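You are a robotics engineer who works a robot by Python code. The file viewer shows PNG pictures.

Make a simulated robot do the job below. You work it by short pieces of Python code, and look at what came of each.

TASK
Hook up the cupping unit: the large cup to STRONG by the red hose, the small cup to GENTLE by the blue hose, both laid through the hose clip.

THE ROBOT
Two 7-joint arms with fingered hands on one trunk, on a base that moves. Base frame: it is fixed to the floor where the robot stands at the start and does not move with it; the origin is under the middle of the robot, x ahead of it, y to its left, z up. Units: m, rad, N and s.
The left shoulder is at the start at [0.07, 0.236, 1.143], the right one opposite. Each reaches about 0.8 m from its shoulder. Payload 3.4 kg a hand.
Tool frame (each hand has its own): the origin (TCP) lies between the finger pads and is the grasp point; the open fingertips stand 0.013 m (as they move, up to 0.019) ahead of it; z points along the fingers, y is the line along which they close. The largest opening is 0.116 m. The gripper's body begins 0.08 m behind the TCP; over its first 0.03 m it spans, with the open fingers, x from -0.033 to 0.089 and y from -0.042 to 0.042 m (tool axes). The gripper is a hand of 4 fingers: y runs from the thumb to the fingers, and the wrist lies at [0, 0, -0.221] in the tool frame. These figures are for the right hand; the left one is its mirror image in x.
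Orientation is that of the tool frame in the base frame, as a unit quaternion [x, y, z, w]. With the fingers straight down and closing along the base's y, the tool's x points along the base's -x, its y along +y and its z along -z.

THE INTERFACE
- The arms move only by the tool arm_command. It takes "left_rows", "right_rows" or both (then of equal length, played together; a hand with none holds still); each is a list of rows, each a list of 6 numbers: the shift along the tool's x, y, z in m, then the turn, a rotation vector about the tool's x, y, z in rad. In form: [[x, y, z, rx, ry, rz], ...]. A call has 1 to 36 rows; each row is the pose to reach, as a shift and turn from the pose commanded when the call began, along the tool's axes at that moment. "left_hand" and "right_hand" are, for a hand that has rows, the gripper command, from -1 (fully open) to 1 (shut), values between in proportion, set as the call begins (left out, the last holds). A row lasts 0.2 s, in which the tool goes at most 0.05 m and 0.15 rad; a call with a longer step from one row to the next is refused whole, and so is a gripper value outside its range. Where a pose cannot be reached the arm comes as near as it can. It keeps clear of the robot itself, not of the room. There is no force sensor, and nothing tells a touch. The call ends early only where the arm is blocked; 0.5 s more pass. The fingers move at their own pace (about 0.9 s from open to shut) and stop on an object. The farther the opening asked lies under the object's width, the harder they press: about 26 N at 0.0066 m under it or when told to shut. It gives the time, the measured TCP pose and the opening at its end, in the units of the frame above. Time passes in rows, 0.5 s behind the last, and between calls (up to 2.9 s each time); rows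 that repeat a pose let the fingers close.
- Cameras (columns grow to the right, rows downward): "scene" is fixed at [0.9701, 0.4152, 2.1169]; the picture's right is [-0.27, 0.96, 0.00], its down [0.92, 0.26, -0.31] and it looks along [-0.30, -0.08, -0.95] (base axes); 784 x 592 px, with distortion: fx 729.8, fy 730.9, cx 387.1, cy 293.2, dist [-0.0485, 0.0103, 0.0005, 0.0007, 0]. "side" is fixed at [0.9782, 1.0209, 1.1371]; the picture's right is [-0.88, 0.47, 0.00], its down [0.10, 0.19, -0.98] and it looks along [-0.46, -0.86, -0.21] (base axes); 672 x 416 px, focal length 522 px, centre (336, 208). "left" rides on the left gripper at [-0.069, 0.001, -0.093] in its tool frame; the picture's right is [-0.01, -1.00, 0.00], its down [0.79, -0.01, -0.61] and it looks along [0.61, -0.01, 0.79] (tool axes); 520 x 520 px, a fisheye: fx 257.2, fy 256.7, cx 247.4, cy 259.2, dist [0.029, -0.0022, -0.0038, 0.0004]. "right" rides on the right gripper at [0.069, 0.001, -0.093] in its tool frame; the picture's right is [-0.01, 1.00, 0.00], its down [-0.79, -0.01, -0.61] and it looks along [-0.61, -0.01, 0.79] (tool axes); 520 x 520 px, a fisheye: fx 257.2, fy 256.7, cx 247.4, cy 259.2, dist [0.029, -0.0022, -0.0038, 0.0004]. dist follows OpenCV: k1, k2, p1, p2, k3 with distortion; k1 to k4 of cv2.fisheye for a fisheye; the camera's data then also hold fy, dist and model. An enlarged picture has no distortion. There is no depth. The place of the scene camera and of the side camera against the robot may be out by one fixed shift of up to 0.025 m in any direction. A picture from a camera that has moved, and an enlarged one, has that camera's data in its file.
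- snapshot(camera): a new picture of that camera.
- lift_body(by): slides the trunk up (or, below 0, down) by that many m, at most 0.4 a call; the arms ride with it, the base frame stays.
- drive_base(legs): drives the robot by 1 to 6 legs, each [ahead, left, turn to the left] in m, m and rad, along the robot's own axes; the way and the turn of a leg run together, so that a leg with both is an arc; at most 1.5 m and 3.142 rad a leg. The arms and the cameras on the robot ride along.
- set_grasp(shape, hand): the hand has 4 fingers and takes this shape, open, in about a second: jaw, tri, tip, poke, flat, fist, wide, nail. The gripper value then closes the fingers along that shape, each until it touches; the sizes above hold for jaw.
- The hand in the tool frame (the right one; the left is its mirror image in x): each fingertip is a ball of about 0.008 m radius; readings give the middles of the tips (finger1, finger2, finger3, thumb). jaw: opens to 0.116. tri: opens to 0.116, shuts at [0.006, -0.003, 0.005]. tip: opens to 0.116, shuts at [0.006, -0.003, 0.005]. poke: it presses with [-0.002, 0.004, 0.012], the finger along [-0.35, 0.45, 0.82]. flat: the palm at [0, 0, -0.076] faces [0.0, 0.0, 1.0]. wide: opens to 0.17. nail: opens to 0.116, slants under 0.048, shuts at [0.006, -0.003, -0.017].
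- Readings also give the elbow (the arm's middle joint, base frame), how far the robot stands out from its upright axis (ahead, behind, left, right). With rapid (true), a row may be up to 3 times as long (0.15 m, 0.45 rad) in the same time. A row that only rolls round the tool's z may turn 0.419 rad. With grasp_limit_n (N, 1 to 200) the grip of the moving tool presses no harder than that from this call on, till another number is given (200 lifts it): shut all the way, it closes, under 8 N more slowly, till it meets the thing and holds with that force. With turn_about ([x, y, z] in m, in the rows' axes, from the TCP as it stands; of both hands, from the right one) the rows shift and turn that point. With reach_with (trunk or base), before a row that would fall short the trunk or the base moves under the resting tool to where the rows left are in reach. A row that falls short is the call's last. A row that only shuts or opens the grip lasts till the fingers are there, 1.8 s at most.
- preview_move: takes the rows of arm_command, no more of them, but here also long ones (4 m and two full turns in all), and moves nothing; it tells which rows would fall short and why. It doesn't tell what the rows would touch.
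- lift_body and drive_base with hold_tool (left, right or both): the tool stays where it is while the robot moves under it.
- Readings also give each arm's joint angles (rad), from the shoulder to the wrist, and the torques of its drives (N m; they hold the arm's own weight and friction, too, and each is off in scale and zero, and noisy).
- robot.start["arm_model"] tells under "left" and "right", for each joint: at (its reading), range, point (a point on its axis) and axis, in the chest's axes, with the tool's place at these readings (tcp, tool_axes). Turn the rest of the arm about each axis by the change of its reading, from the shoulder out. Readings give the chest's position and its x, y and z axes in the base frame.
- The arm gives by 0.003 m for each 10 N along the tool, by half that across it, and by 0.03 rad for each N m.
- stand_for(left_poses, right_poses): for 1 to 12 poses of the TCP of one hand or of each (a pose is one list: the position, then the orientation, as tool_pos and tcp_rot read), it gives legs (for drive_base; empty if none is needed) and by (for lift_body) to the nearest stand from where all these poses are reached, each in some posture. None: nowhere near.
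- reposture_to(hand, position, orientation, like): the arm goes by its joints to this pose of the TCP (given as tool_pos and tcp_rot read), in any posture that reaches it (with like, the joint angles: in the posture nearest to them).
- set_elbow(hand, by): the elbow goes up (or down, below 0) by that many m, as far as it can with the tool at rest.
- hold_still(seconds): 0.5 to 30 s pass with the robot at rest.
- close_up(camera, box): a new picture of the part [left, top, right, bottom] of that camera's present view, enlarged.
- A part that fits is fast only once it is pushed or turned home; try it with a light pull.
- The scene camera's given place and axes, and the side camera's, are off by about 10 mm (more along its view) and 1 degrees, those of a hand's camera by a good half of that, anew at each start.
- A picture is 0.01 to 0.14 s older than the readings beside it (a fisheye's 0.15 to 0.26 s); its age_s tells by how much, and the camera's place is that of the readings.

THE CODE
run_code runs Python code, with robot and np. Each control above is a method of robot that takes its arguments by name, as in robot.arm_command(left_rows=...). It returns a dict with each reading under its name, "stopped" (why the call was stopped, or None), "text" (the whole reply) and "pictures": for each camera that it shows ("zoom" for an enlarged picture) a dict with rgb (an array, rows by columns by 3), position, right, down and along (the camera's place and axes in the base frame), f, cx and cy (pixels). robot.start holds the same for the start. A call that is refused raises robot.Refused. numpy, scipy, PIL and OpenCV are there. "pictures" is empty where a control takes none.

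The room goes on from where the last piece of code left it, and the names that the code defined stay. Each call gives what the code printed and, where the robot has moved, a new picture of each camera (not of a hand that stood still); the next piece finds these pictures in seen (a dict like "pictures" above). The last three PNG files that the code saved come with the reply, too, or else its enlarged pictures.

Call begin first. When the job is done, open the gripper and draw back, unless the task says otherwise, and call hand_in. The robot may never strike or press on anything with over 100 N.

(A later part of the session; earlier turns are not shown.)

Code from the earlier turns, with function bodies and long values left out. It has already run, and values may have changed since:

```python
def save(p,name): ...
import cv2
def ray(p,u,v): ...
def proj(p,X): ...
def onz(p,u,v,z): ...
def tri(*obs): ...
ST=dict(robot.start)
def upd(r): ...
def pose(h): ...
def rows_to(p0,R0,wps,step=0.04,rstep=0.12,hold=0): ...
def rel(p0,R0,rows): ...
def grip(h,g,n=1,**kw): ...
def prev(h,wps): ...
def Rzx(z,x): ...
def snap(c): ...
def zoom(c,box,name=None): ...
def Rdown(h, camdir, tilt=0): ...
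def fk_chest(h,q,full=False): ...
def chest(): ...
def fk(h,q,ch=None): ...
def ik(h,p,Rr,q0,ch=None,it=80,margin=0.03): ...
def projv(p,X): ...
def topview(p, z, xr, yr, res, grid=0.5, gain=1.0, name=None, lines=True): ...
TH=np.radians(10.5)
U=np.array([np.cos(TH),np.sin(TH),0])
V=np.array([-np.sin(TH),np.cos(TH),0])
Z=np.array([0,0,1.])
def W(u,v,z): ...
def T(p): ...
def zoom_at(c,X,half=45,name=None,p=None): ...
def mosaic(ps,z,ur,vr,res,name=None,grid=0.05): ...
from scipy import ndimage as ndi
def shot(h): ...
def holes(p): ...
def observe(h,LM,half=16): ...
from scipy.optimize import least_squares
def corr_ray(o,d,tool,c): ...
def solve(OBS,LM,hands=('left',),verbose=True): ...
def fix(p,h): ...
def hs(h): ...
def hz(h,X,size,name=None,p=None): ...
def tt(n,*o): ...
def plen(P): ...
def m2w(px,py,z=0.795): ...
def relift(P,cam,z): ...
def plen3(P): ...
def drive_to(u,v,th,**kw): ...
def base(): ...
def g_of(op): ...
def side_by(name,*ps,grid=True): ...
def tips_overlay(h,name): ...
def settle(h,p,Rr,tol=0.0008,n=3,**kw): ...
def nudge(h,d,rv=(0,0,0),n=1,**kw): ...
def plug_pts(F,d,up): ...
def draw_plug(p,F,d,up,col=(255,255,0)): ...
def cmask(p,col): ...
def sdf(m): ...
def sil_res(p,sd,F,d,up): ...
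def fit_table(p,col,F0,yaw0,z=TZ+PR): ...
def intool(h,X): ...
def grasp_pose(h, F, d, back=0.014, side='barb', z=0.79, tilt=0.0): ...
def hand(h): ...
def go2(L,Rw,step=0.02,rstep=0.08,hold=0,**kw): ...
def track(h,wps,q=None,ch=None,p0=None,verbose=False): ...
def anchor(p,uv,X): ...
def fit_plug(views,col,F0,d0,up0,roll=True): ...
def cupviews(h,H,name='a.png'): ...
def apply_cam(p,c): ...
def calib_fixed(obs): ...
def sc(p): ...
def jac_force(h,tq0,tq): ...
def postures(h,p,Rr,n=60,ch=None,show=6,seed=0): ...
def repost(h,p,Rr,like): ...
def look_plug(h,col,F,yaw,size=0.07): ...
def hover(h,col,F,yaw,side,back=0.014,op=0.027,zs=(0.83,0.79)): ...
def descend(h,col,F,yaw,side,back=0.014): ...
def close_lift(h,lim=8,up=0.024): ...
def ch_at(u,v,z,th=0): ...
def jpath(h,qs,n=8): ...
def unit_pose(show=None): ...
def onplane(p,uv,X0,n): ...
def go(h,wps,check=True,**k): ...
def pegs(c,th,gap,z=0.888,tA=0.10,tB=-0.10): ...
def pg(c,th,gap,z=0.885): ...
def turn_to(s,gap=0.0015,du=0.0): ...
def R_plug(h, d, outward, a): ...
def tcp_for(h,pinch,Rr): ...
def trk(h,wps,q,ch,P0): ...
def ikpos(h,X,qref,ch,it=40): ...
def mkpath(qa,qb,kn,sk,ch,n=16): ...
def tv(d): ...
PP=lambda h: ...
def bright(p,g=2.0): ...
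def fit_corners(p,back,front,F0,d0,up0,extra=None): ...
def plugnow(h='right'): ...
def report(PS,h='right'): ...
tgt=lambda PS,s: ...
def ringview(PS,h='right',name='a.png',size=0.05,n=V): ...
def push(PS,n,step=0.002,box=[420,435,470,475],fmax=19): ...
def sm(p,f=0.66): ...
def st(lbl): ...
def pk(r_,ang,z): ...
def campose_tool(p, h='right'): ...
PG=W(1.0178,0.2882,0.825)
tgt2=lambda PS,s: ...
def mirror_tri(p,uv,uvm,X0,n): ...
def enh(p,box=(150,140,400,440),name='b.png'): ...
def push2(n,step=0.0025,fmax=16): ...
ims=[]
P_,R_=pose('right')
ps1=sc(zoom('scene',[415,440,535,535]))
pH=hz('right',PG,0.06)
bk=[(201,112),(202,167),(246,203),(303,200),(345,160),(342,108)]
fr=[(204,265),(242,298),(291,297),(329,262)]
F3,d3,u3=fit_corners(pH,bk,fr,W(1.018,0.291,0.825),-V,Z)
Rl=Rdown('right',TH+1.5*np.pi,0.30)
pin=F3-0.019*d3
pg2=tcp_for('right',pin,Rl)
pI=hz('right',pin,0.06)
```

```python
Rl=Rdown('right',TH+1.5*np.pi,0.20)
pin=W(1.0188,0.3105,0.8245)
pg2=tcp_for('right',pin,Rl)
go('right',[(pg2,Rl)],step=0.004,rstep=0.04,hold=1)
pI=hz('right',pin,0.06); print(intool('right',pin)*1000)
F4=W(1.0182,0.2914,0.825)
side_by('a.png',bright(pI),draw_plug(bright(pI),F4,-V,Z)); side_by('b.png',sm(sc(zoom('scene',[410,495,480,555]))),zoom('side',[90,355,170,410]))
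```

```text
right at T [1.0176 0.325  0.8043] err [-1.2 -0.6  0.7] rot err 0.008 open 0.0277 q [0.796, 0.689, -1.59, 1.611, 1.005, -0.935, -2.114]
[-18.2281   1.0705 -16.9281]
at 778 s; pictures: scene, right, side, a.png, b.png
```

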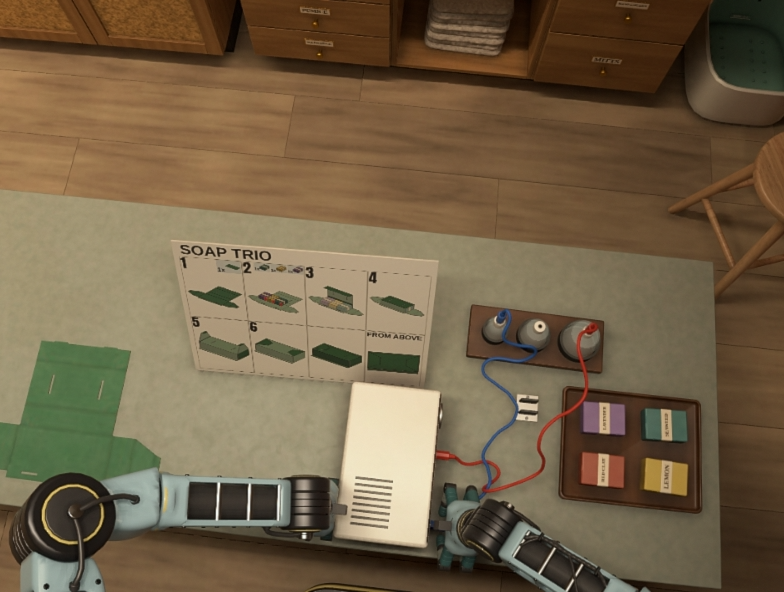

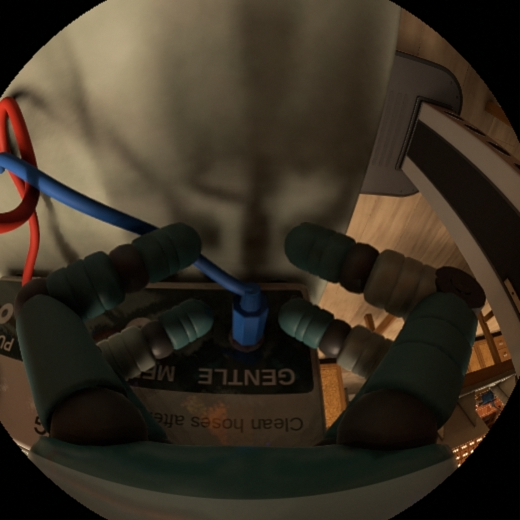

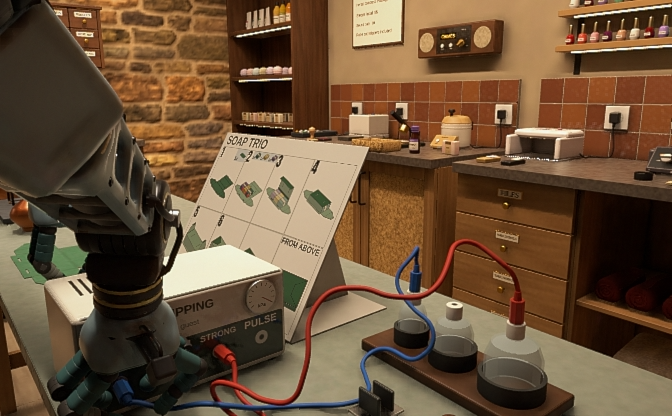

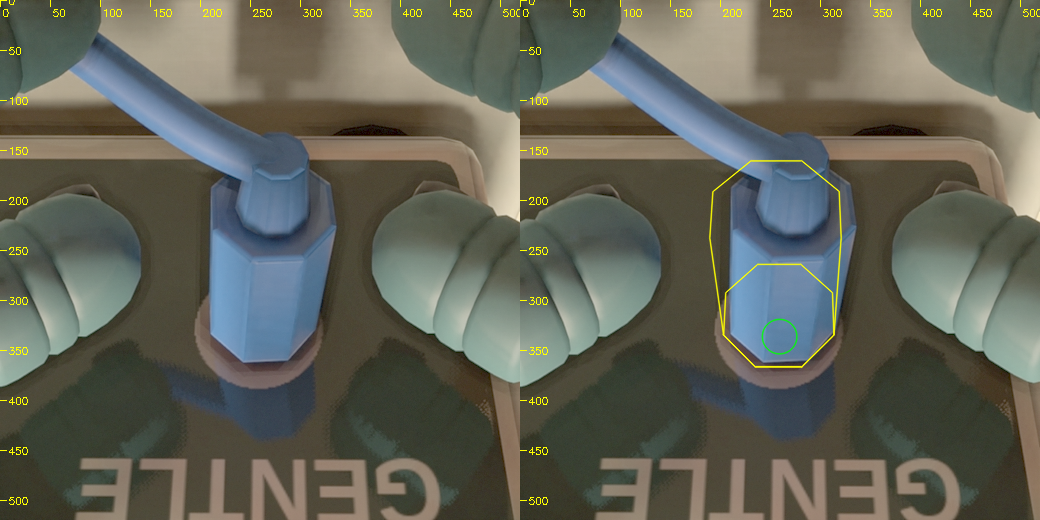

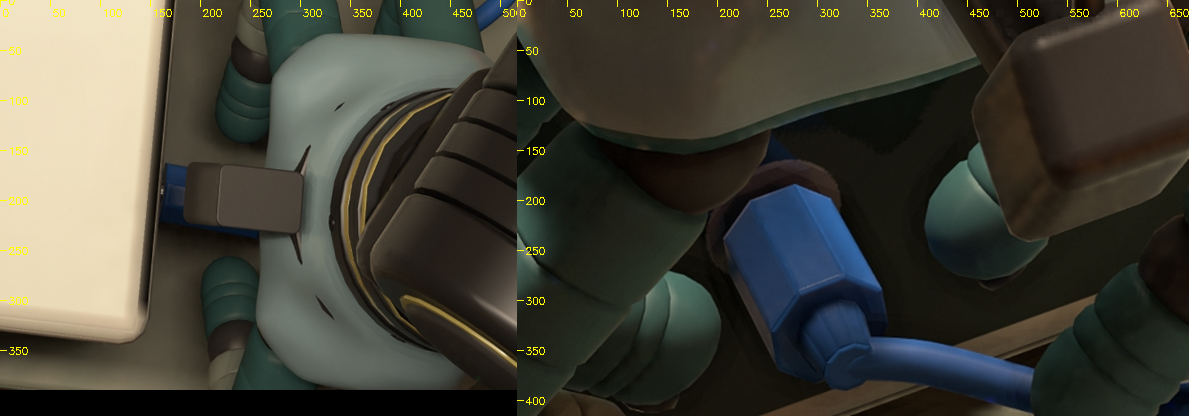

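```python
tq0=np.array(ST['right_joint torques']); tqL=np.array(ST['left_joint torques'])
grip('right',1.0,6,grasp_limit_n=8); hand('right'); st('closed')
p1=hz('right',pin,0.06)
grip('right',1.0,3,grasp_limit_n=17); hand('right'); st('firm')
pI=hz('right',pin,0.06)
side_by('a.png',draw_plug(bright(p1),F4,-V,Z),draw_plug(bright(pI),F4,-V,Z)); side_by('b.png',sm(sc(zoom('scene',[410,495,480,555]))),zoom('side',[90,355,170,410]))
```

```text
right T [1.0178 0.325  0.8044] open 0.0009 tips [[19.1, 7.4, -17.7], [-19.5, 13.3, -18.4], [-18.4, -11.8, -17.6], [19.4, -3.1, -18.1]] tq [10.13, 1.62, 4.78, 2.22, 0.02, 0.13, -0.09]
closed TCP [1.0178 0.325  0.8044] F [-0.6 -0.6 -1.8] L [-0.2  0.6 -1. ]
right T [1.0178 0.325  0.8044] open 0.0008 tips [[18.5, 6.4, -19.4], [-19.5, 13.1, -18.6], [-18.7, -11.9, -19.3], [18.6, -4.7, -19.1]] tq [9.99, 2.02, 4.96, 2.23, 0.04, 0.11, -0.08]
firm TCP [1.0178 0.325  0.8044] F [-0.4 -0.1 -1.3] L [-0.8  0.8 -2.8]
at 781 s; pictures: scene, right, side, a.png, b.png
```

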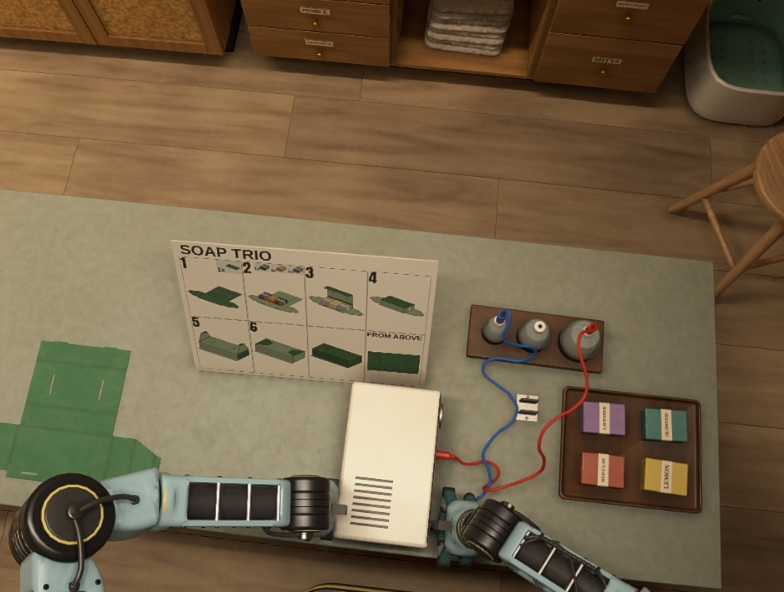

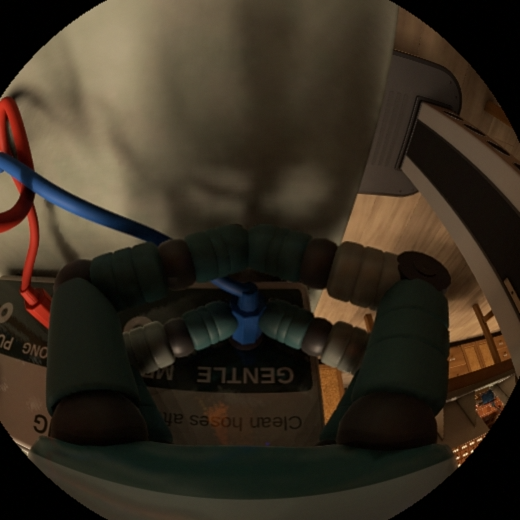

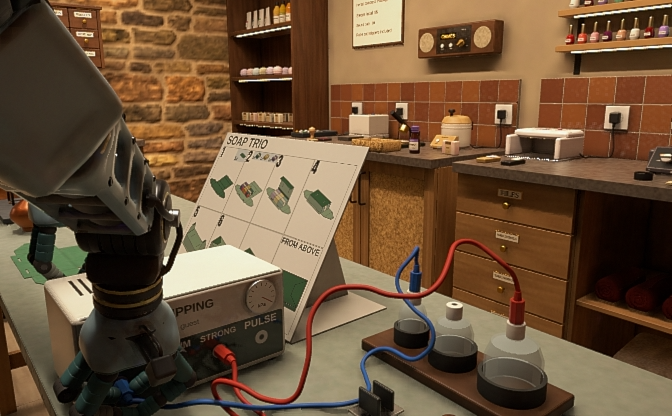

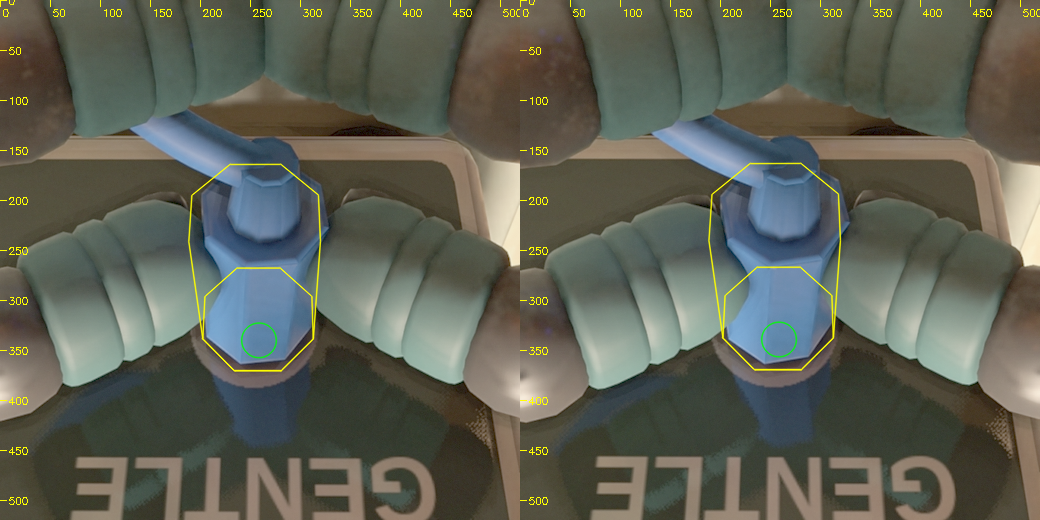

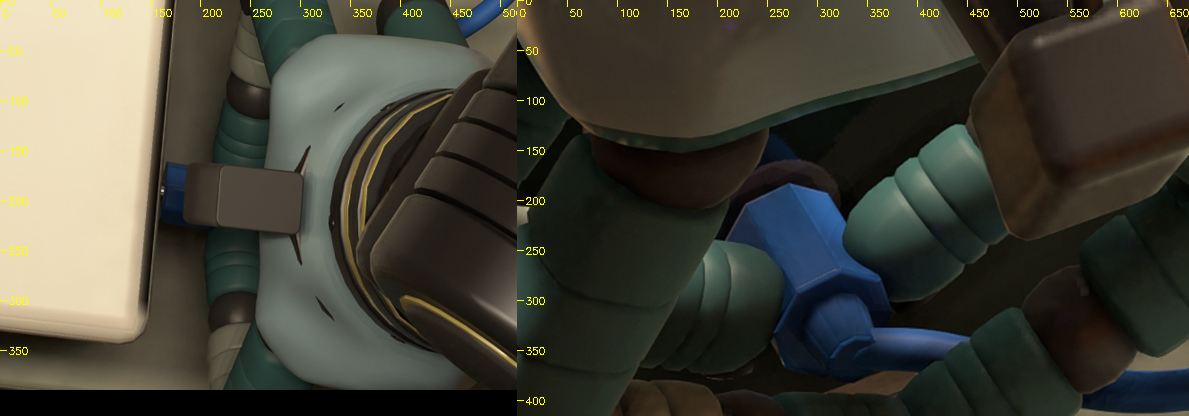

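```python
enh(pI,(170,230,350,470))
Hole=onplane(pI,(254,330),PG,V); print(T(Hole))
# ring: widest at x 191..316, far rim at y=387
Rim=onplane(pI,(254,387),PG,V); print('rim',T(Rim))
X,e_=mirror_tri(pI,(273,261),(264,443),PG,V); print((T(X)-T(Rim))*1000+[0,0,8.75-7.5],e_)
print('red rim check',T(onplane(pH,(263,319),PG,V)))
```

```text
[1.0176 0.2882 0.8256]
rim [1.0177 0.2882 0.8336]
[ 1.8377 29.8466 -1.2573] 0.0007966242933141548
red rim check [1.018  0.2882 0.8333]
at 781 s; pictures: b.png
```

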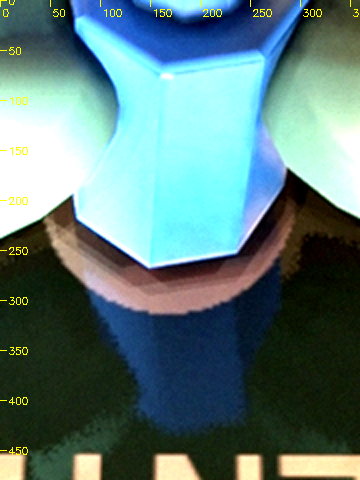

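```python
def push3(n,step=0.002,fmax=19,box=[410,500,470,545]):
    ims=[];sc_=[]
    for i in range(n):
        nudge('right',-step*V); F=st('push')
        ims.append(bright(hz('right',PG,0.06))); sc_.append(sm(sc(zoom('scene',box))))
        if -F[1]>fmax: break
    side_by('a.png',*ims[-3:]); side_by('b.png',*sc_[-3:])
nudge('right',0.0014*Z-0.0006*U-0.001*V); st('level')
push3(4)
```

```text
level TCP [1.0178 0.3237 0.8041] F [-0.1 -2.3  0.2] L [-0.3  0.7 -0.4]
push TCP [1.0174 0.3234 0.8043] F [-1.2 -5.1 -1.2] L [-0.1  1.3 -0.2]
push TCP [1.0188 0.3234 0.8074] F [-1.1 -8.7 -1.2] L [0.3 1.7 0.5]
push TCP [1.0184 0.3225 0.8057] F [ -0.7 -11.5  -1.8] L [ 0.4  2.4 -0.1]
push TCP [1.0187 0.3179 0.8058] F [ 0.9 -9.5 -1.7] L [-0.1  2.4 -0.2]
at 784 s; pictures: scene, right, side, a.png, b.png
```

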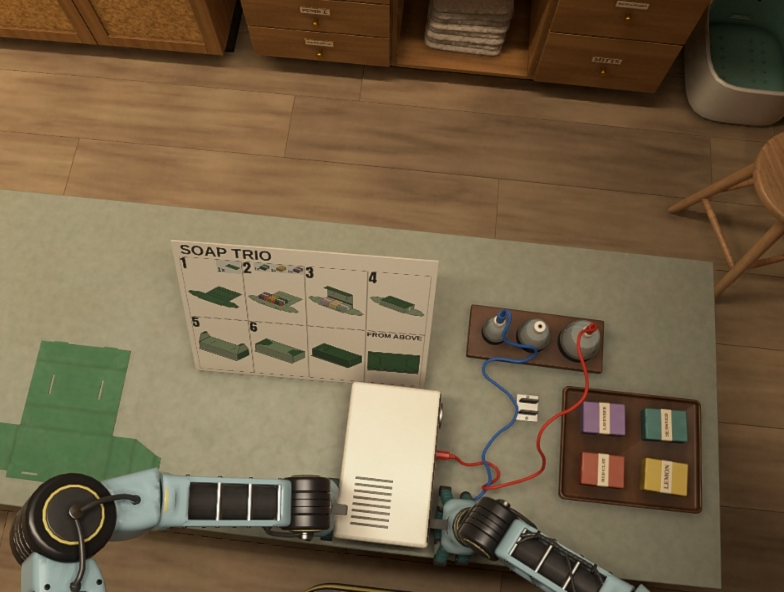

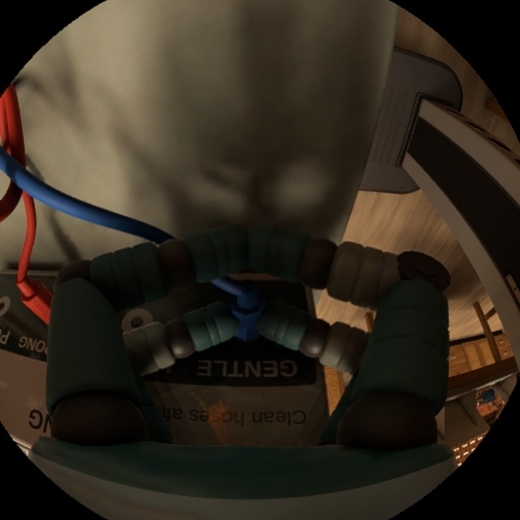

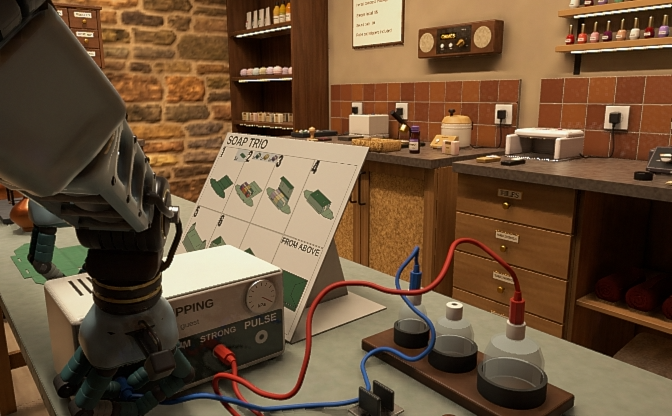

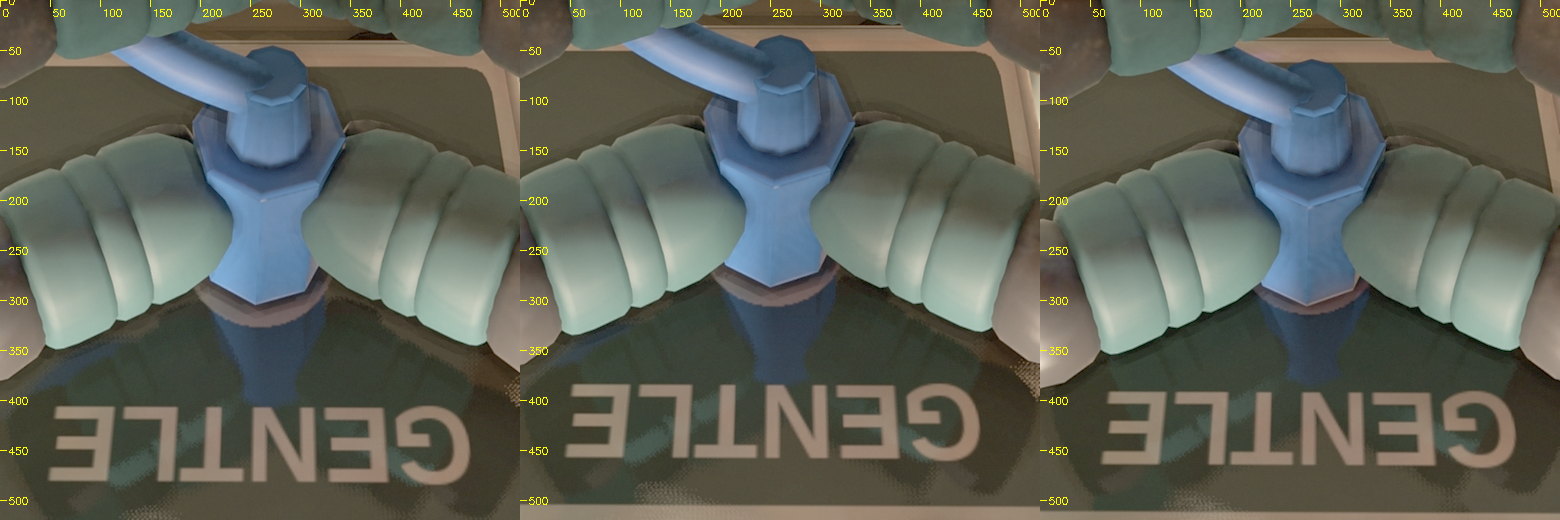

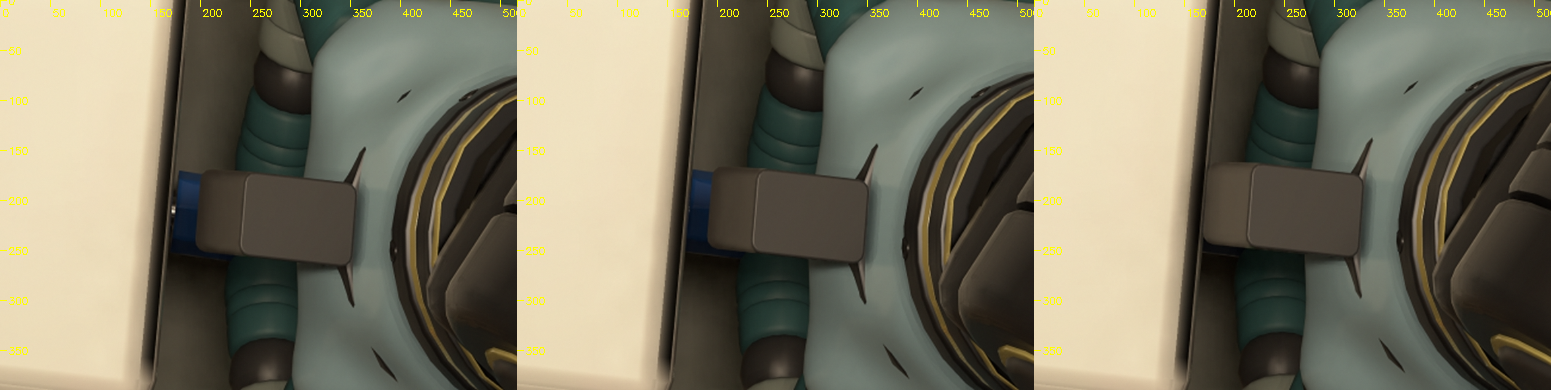

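```python
ims=[]
for i in range(3):
    nudge('right',-0.0018*V); F=st('push')
    if -F[1]>14: break
ims.append(bright(hz('right',PG,0.06)))
for i in range(7):
    nudge('right',0.002*V); F=st('back')
    if F[1]>-1: break
ims.append(bright(hz('right',PG,0.06)))
for i in range(4):
    nudge('right',0.0012*V); F=st('pull')
    if F[1]>3: break
ims.append(bright(hz('right',PG,0.06)))
side_by('a.png',*ims); hand('right')
```

```text
push TCP [1.0185 0.3174 0.8054] F [  1.  -10.9  -0.7] L [0.8 2.5 0.9]
push TCP [1.0167 0.3177 0.806 ] F [  0.3 -13.8  -3.3] L [ 0.4  3.2 -1. ]
push TCP [1.0184 0.3164 0.8053] F [  0.4 -15.4  -3.7] L [-0.7  4.4 -2. ]
back TCP [1.0183 0.316  0.8053] F [  0.5 -13.   -2.3] L [-0.4  3.8 -0.5]
back TCP [1.0183 0.3163 0.8054] F [-0.1 -7.1 -1.4] L [ 0.1  1.7 -0.9]
back TCP [1.0183 0.3166 0.8055] F [-0.5 -4.7 -2.2] L [ 0.4  1.4 -0.6]
back TCP [1.0177 0.3182 0.8055] F [-0.5 -0.7 -1.8] L [-0.4  0.7 -3.1]
pull TCP [1.0179 0.3184 0.8055] F [ 1.   0.8 -3. ] L [ 0.1  0.2 -0.5]
pull TCP [1.0178 0.3176 0.8057] F [ 1.6  2.3 -2.5] L [ 0.2 -0.4  0.9]
pull TCP [1.018  0.3192 0.8047] F [ 1.4  5.1 -2.1] L [ 0.2 -1.1 -0.4]
right T [1.018  0.3192 0.8047] open 0.0006 tips [[18.5, 6.4, -19.4], [-19.2, 11.0, -19.1], [-18.8, -9.7, -19.2], [18.6, -4.7, -19.1]] tq [8.88, 4.99, 3.2, 0.69, -0.26, -1.13, -0.14]
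at 789 s; pictures: scene, side, a.png
```

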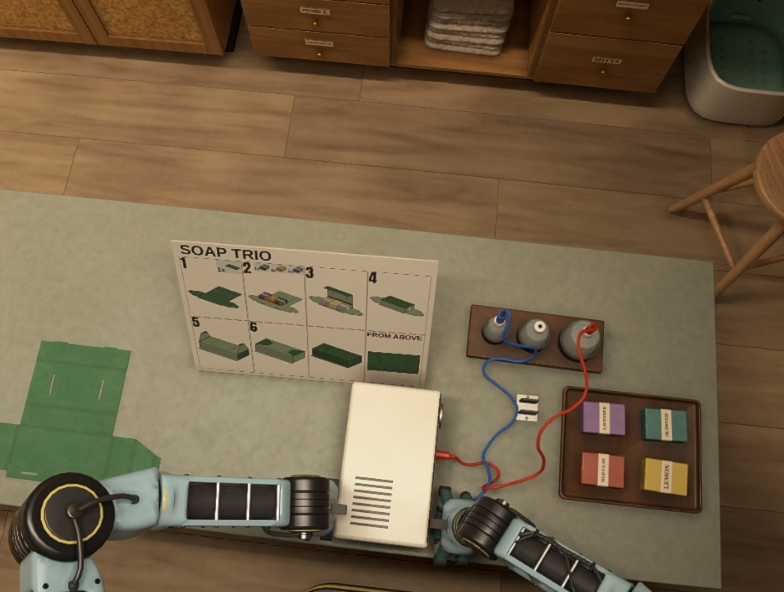

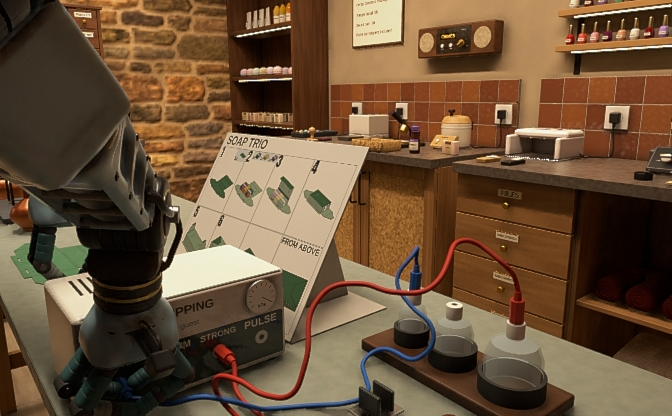

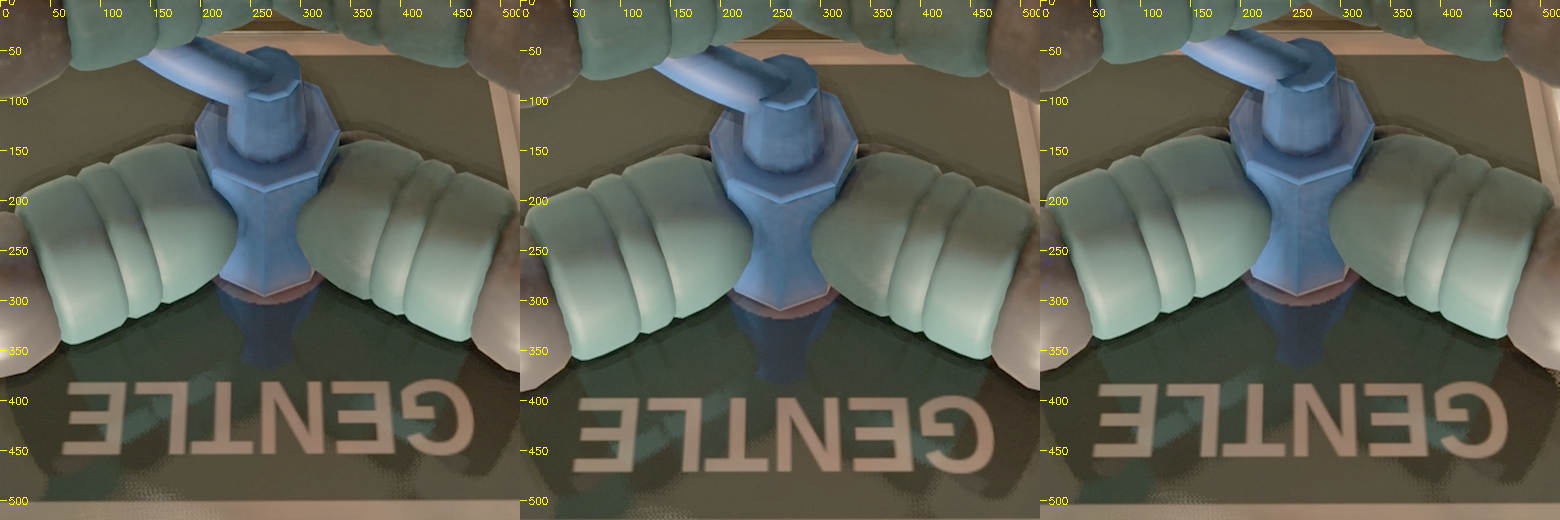

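```python
nudge('right',-0.0025*V)
grip('right',g_of(0.036),4); hand('right')
P_,R_=pose('right')
go('right',[(P_+0.004*V+0.02*Z,R_),(P_+0.015*V+0.06*Z,R_),(W(1.08,0.42,0.93),R_)],step=0.02)
Pl_,Rl_=pose('left')
go('left',[(Pl_-0.012*V,Rl_),(Pl_-0.02*V+0.08*Z,Rl_)],step=0.02)
ps1=sc(zoom('scene',[415,440,535,535])); 
print('scene backs'); print(unit_pose())
side_by('a.png',ps1); side_by('b.png',zoom('side',[80,330,280,416])); side_by('c.png',sc(zoom('scene',[400,290,720,560])))
```

```text
right T [1.0195 0.3201 0.803 ] open 0.0367 tips [[19.4, 25.1, -16.7], [-19.1, 25.7, -16.1], [-19.4, -26.3, -16.7], [19.0, -25.6, -16.0]] tq [10.35, 1.58, 5.04, 2.23, -0.04, 0.15, -0.08]
right at T [1.0795 0.4185 0.9314] err [-0.5 -1.5  1.4] rot err 0.005 open 0.0347 q [0.909, 1.269, -1.539, 2.224, 1.14, -1.059, -2.15]
left at T [1.0126 0.0879 0.9647] err [ 0.  -1.8  0. ] rot err 0.0 open 0.0044 q [1.665, 0.593, -2.162, 1.974, -1.728, 1.042, 1.405]
scene backs
unit centre [0.9308 0.2071] size [146.3 245.6] angle 89.5
(array([0.9308, 0.2071]), (146.29029846191406, 245.5579833984375), 89.49394226074219)
at 797 s; pictures: scene, right, left, side, a.png, b.png, c.png
```

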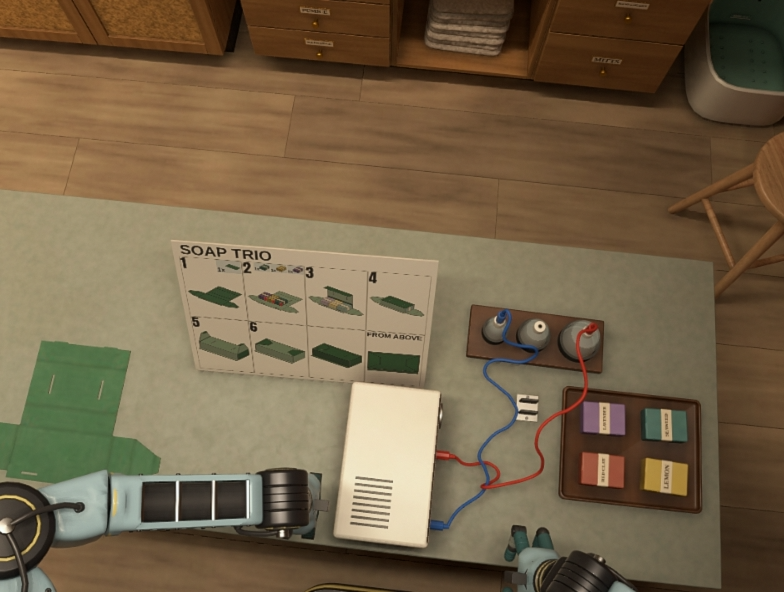

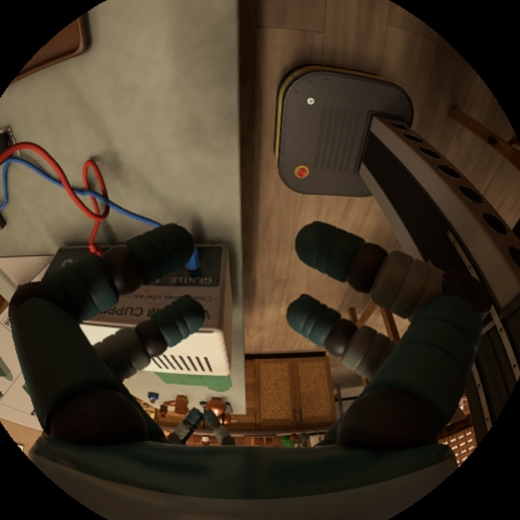

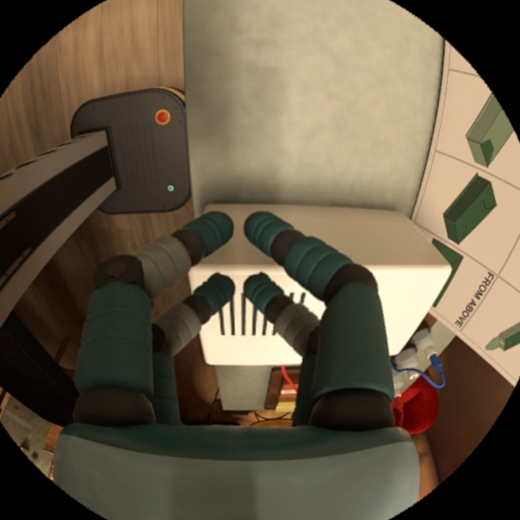

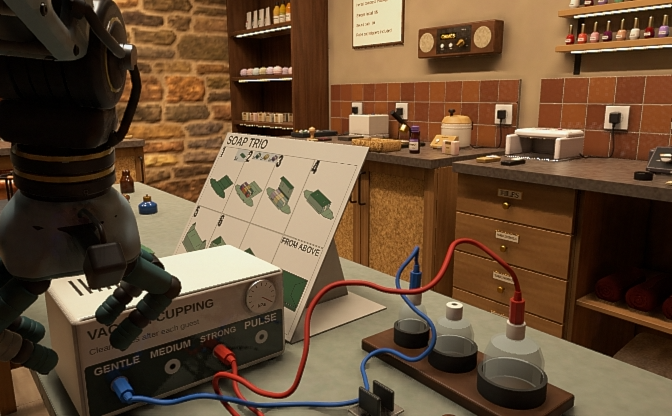

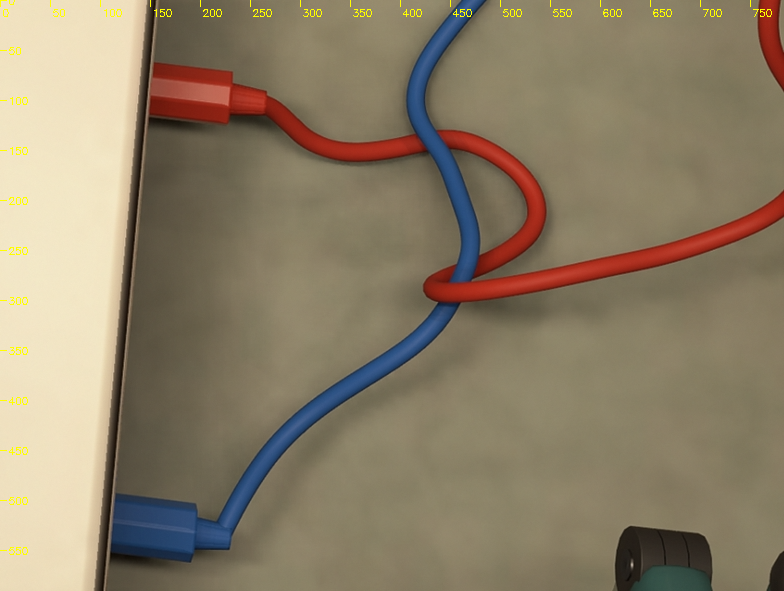

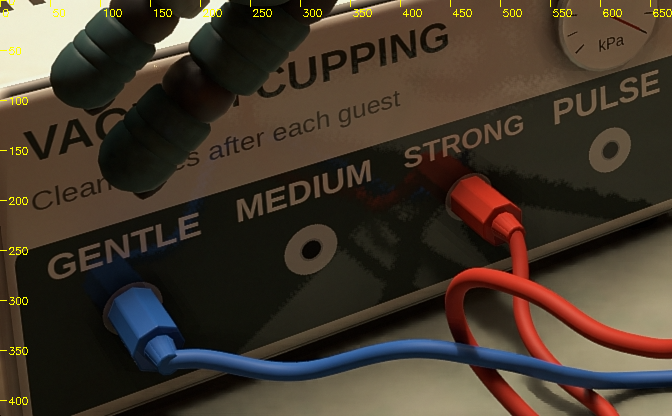

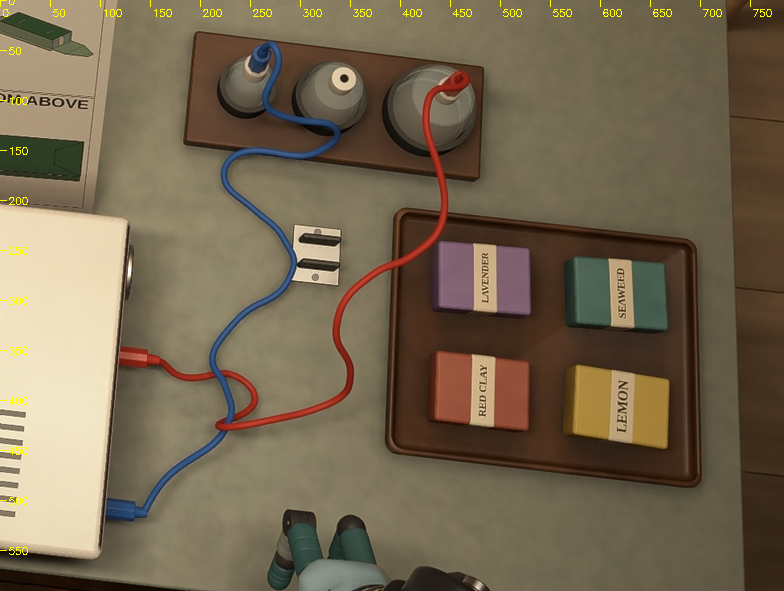

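```python
pS=sc(zoom('scene',[400,290,720,560])); pSd=zoom('side',[90,220,560,416])
Rv=Rdown('right',TH+np.pi,0.0)
go('right',[(W(1.05,0.40,0.96),Rdown('right',TH+1.25*np.pi,0.1)),(W(0.97,0.33,0.97),Rdown('right',TH+0.85*np.pi,0.0))]); v1=hz('right',W(0.78,0.45,0.83),0.45)
go('right',[(W(0.97,0.58,0.97),Rdown('right',TH+1.2*np.pi,0.0))]); v2=hz('right',W(0.78,0.45,0.83),0.45)
side_by('a.png',v1,v2); side_by('b.png',pSd)
```

```text
right at T [0.9702 0.3298 0.9702] err [ 0.2 -0.2  0.2] rot err 0.004 open 0.0347 q [0.949, 0.663, -1.283, 1.829, 1.075, -1.574, -0.01]
right at T [0.9695 0.5809 0.9682] err [-0.5  0.9 -1.8] rot err 0.005 open 0.0347 q [0.93, 1.283, -1.264, 1.787, 1.323, -1.307, -1.693]
at 804 s; pictures: scene, right, side, a.png, b.png
```

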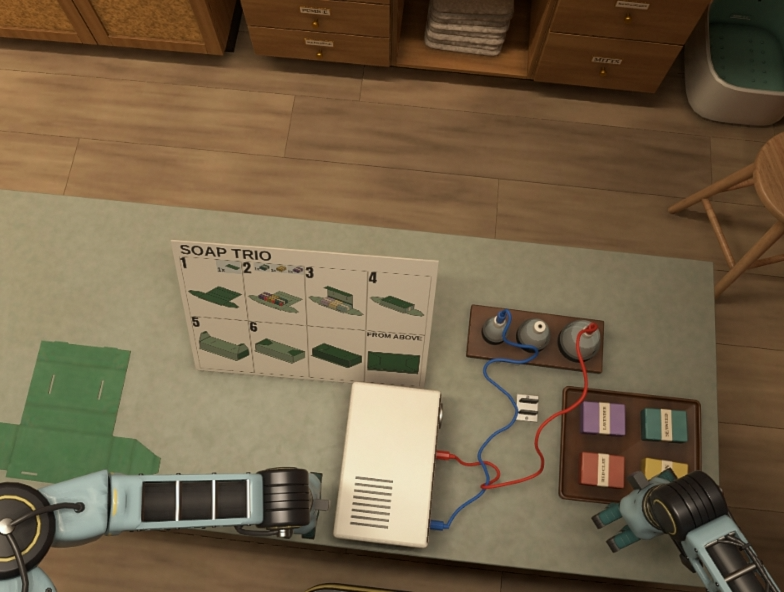

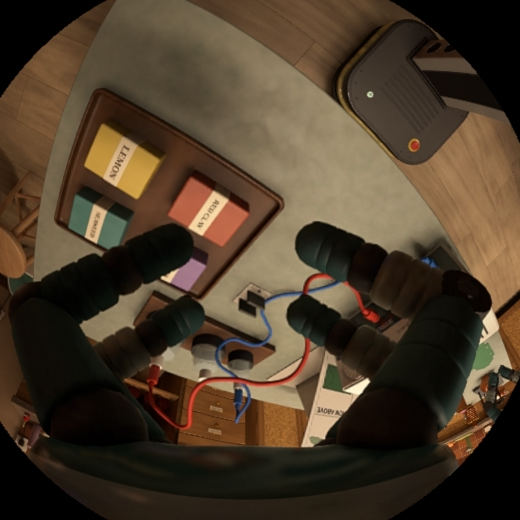

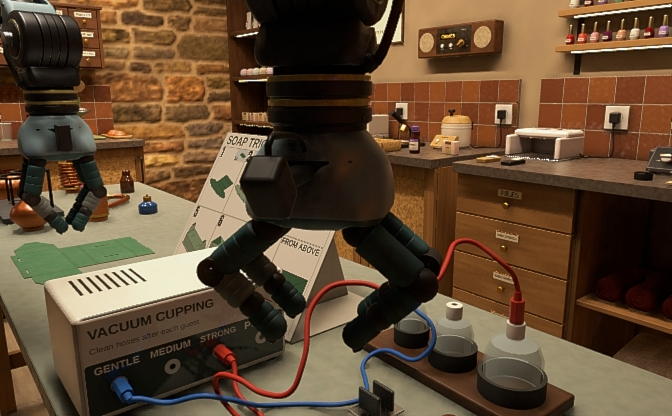

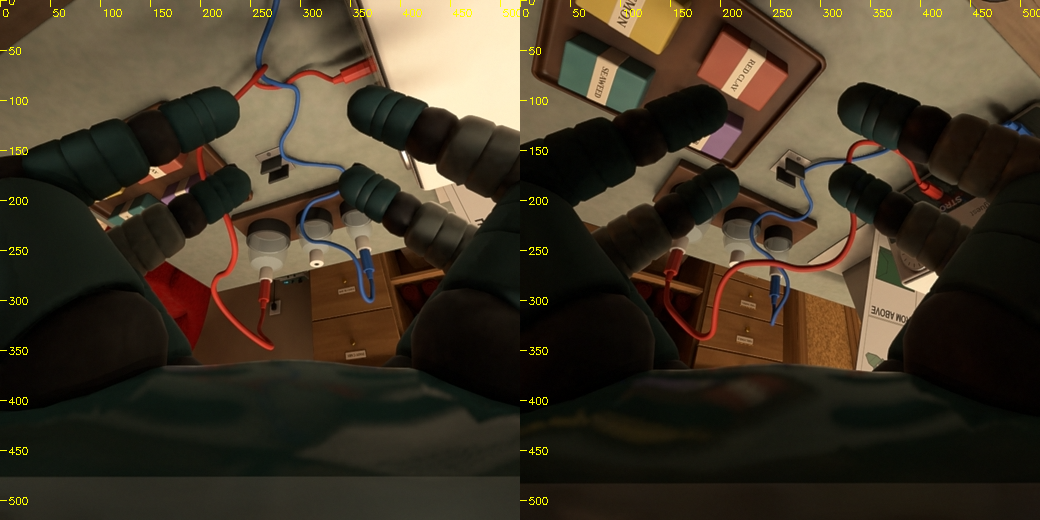

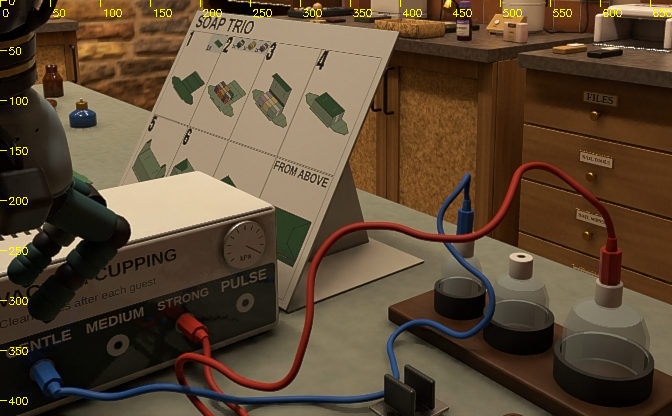

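```python
kn=[((245,302),W(0.8445,0.2885,0.8255)),((118,345),W(0.9593,0.288,0.8247)),((520,257),W(0.668,0.45,0.8755)),((609,286),W(0.671,0.533,0.882))]
def f(x): 
    q=apply_cam(pSd,x); return np.r_[np.concatenate([proj(q,X)-uv for uv,X in kn]),x[:3]/0.012,x[3:]/0.017]
s=least_squares(f,np.zeros(6)); CSD=s.x; print(CSD,s.fun.round(1))
sd_=lambda p: apply_cam(p,CSD)
from scipy.sparse import coo_matrix
from scipy.sparse.csgraph import dijkstra
def hmask(p,col):
    im=cv2.GaussianBlur(np.asarray(p['rgb']).astype('f4'),(0,0),0.7); r,g,b=im[...,0],im[...,1],im[...,2]
    if col=='red': return (r>2.6*g)&(r>2.6*b)&(r>70)
    return (b>1.2*g)&(b>1.5*r)&(b>45)
def trace(p,col,pts):
    m=hmask(p,col); dtf=ndi.distance_transform_edt(m); cost=np.where(m,1/(0.5+np.minimum(dtf,4))**2,3.0); H,Wd=m.shape
    idx=np.arange(H*Wd).reshape(H,Wd); I=[];J=[];C=[]
    for dy,dx in ((0,1),(1,0),(1,1),(1,-1)):
        a=idx[:H-dy,max(0,-dx):Wd-max(0,dx)].ravel(); b=a+dy*Wd+dx; I.append(a);J.append(b);C.append((cost.ravel()[a]+cost.ravel()[b])*np.hypot(dx,dy))
    G=coo_matrix((np.concatenate(C),(np.concatenate(I),np.concatenate(J))),shape=(H*Wd,H*Wd)).tocsr(); out=[]
    for a,b in zip(pts[:-1],pts[1:]):
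        ia=idx[int(a[1]),int(a[0])]; ib=idx[int(b[1]),int(b[0])]
        _,pr=dijkstra(G,directed=False,indices=ia,return_predecessors=True); seg=[]
        while ib!=ia: seg.append(ib); ib=pr[ib]
        out+=seg[::-1]
    out=np.array(out); xy=np.c_[out%Wd,out//Wd].astype(float)
    return ndi.gaussian_filter1d(xy,2,axis=0,mode='nearest')
def projm(p,X):
    d=X-p['position']; c=np.stack([d@p['right'],d@p['down'],d@p['along']],-1); return np.stack([p['f']*c[...,0]/c[...,2]+p['cx'],p.get('fy',p['f'])*c[...,1]/c[...,2]+p['cy']],-1)
def recon(pS,col,pts,views,z0,z1,step=3,cap=6):
    xy=trace(pS,col,pts)[::step]; zs=np.arange(0.783,1.02,0.001)
    rays=[ray(pS,*q) for q in xy]; X=np.array([[o+d*(z-o[2])/d[2] for z in zs] for o,d in rays]); D=np.zeros(X.shape[:2])
    for v in views:
        m=hmask(v,col); sdv=ndi.distance_transform_edt(~m)-0.7*ndi.distance_transform_edt(m); uv=projm(v,X)
        D+=np.minimum(ndi.map_coordinates(sdv,[uv[...,1],uv[...,0]],order=1,cval=cap*0.6),cap)
    dz=np.abs(zs[:,None]-zs[None,:])*1000; Tm=0.12*dz**2/(1+dz/12)
    A=D[0]+((zs-z0)*1000)**2*0.1; bp=[]
    for i in range(1,len(xy)):
        M=A[None,:]+Tm; k=M.argmin(1); bp.append(k); A=M[np.arange(len(zs)),k]+D[i]
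    k=np.argmin(A+((zs-z1)*1000)**2*0.1); ks=[k]
    for b in bp[::-1]: k=b[k]; ks.append(k)
    P=X[np.arange(len(xy)),ks[::-1]]; P=ndi.gaussian_filter1d(P,1.2,axis=0,mode='nearest')
    s=np.r_[0,np.cumsum(np.linalg.norm(np.diff(P,axis=0),axis=1))]; sn=np.arange(0,s[-1],0.005)
    return np.array([np.interp(sn,s,P[:,i]) for i in range(3)]).T
def overlay(p,curves):
    q=dict(p); im=np.asarray(p['rgb']).astype('uint8').copy()
    for P in curves:
        for i,X in enumerate(P):
            u,v=proj(p,X)
            if i%2==0: cv2.circle(im,(int(round(u)),int(round(v))),1,(255,255,0),-1)
            if i%10==0: cv2.putText(im,str(i*5//10),(int(u)+4,int(v)),0,0.38,(255,255,255),1)
    q['rgb']=im; return q
vs=[sd_(pSd),v1,v2]
HB=recon(pS,'blue',[(264,50),(271,44),(143,513)],vs,0.905,0.825)
HR=recon(pS,'red',[(460,78),(222,425),(254,398),(158,359)],vs,0.918,0.825)
print(len(HB)*0.005,len(HR)*0.005)
for nm,Hh in (('blue',HB),('red',HR)):
    print(nm); print([ (i//2,tuple(np.round(T(Hh[i]),3).tolist())) for i in range(0,len(Hh),6)])
side_by('a.png',overlay(pS,[HB,HR])); side_by('b.png',overlay(vs[0],[HB,HR])); side_by('c.png',overlay(v1,[HB,HR]),overlay(v2,[HB,HR]))
```

```text
[ 0.0024 -0.0066 -0.0041  0.0147 -0.0044 -0.0062] [-0.5  0.1 -0.  -0.   2.1  0.4 -1.5 -0.5  0.2 -0.5 -0.3  0.9 -0.3 -0.4]
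0.675 0.625
blue
[(0, (0.66, 0.38, 0.911)), (3, (0.674, 0.389, 0.924)), (6, (0.683, 0.388, 0.9)), (9, (0.703, 0.387, 0.893)), (12, (0.706, 0.409, 0.874)), (15, (0.704, 0.435, 0.86)), (18, (0.709, 0.45, 0.837)), (21, (0.719, 0.435, 0.815)), (24, (0.721, 0.407, 0.807)), (27, (0.722, 0.378, 0.802)), (30, (0.74, 0.366, 0.785)), (33, (0.761, 0.385, 0.787)), (36, (0.779, 0.409, 0.788)), (39, (0.803, 0.426, 0.789)), (42, (0.831, 0.42, 0.792)), (45, (0.849, 0.397, 0.788)), (48, (0.871, 0.376, 0.786)), (51, (0.897, 0.365, 0.792)), (54, (0.919, 0.375, 0.809)), (57, (0.943, 0.378, 0.825)), (60, (0.967, 0.363, 0.829)), (63, (0.985, 0.342, 0.819)), (66, (1.008, 0.323, 0.823))]
red
[(0, (0.676, 0.528, 0.93)), (3, (0.688, 0.517, 0.955)), (6, (0.705, 0.497, 0.969)), (9, (0.735, 0.497, 0.97)), (12, (0.76, 0.509, 0.961)), (15, (0.788, 0.514, 0.951)), (18, (0.811, 0.504, 0.946)), (21, (0.828, 0.48, 0.943)), (24, (0.844, 0.456, 0.949)), (27, (0.866, 0.443, 0.935)), (30, (0.886, 0.446, 0.913)), (33, (0.898, 0.459, 0.89)), (36, (0.915, 0.463, 0.866)), (39, (0.932, 0.441, 0.857)), (42, (0.942, 0.414, 0.863)), (45, (0.95, 0.386, 0.858)), (48, (0.945, 0.383, 0.854)), (51, (0.924, 0.394, 0.841)), (54, (0.91, 0.376, 0.823)), (57, (0.915, 0.354, 0.837)), (60, (0.916, 0.333, 0.847))]
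at 804 s; pictures: a.png, b.png, c.png
```

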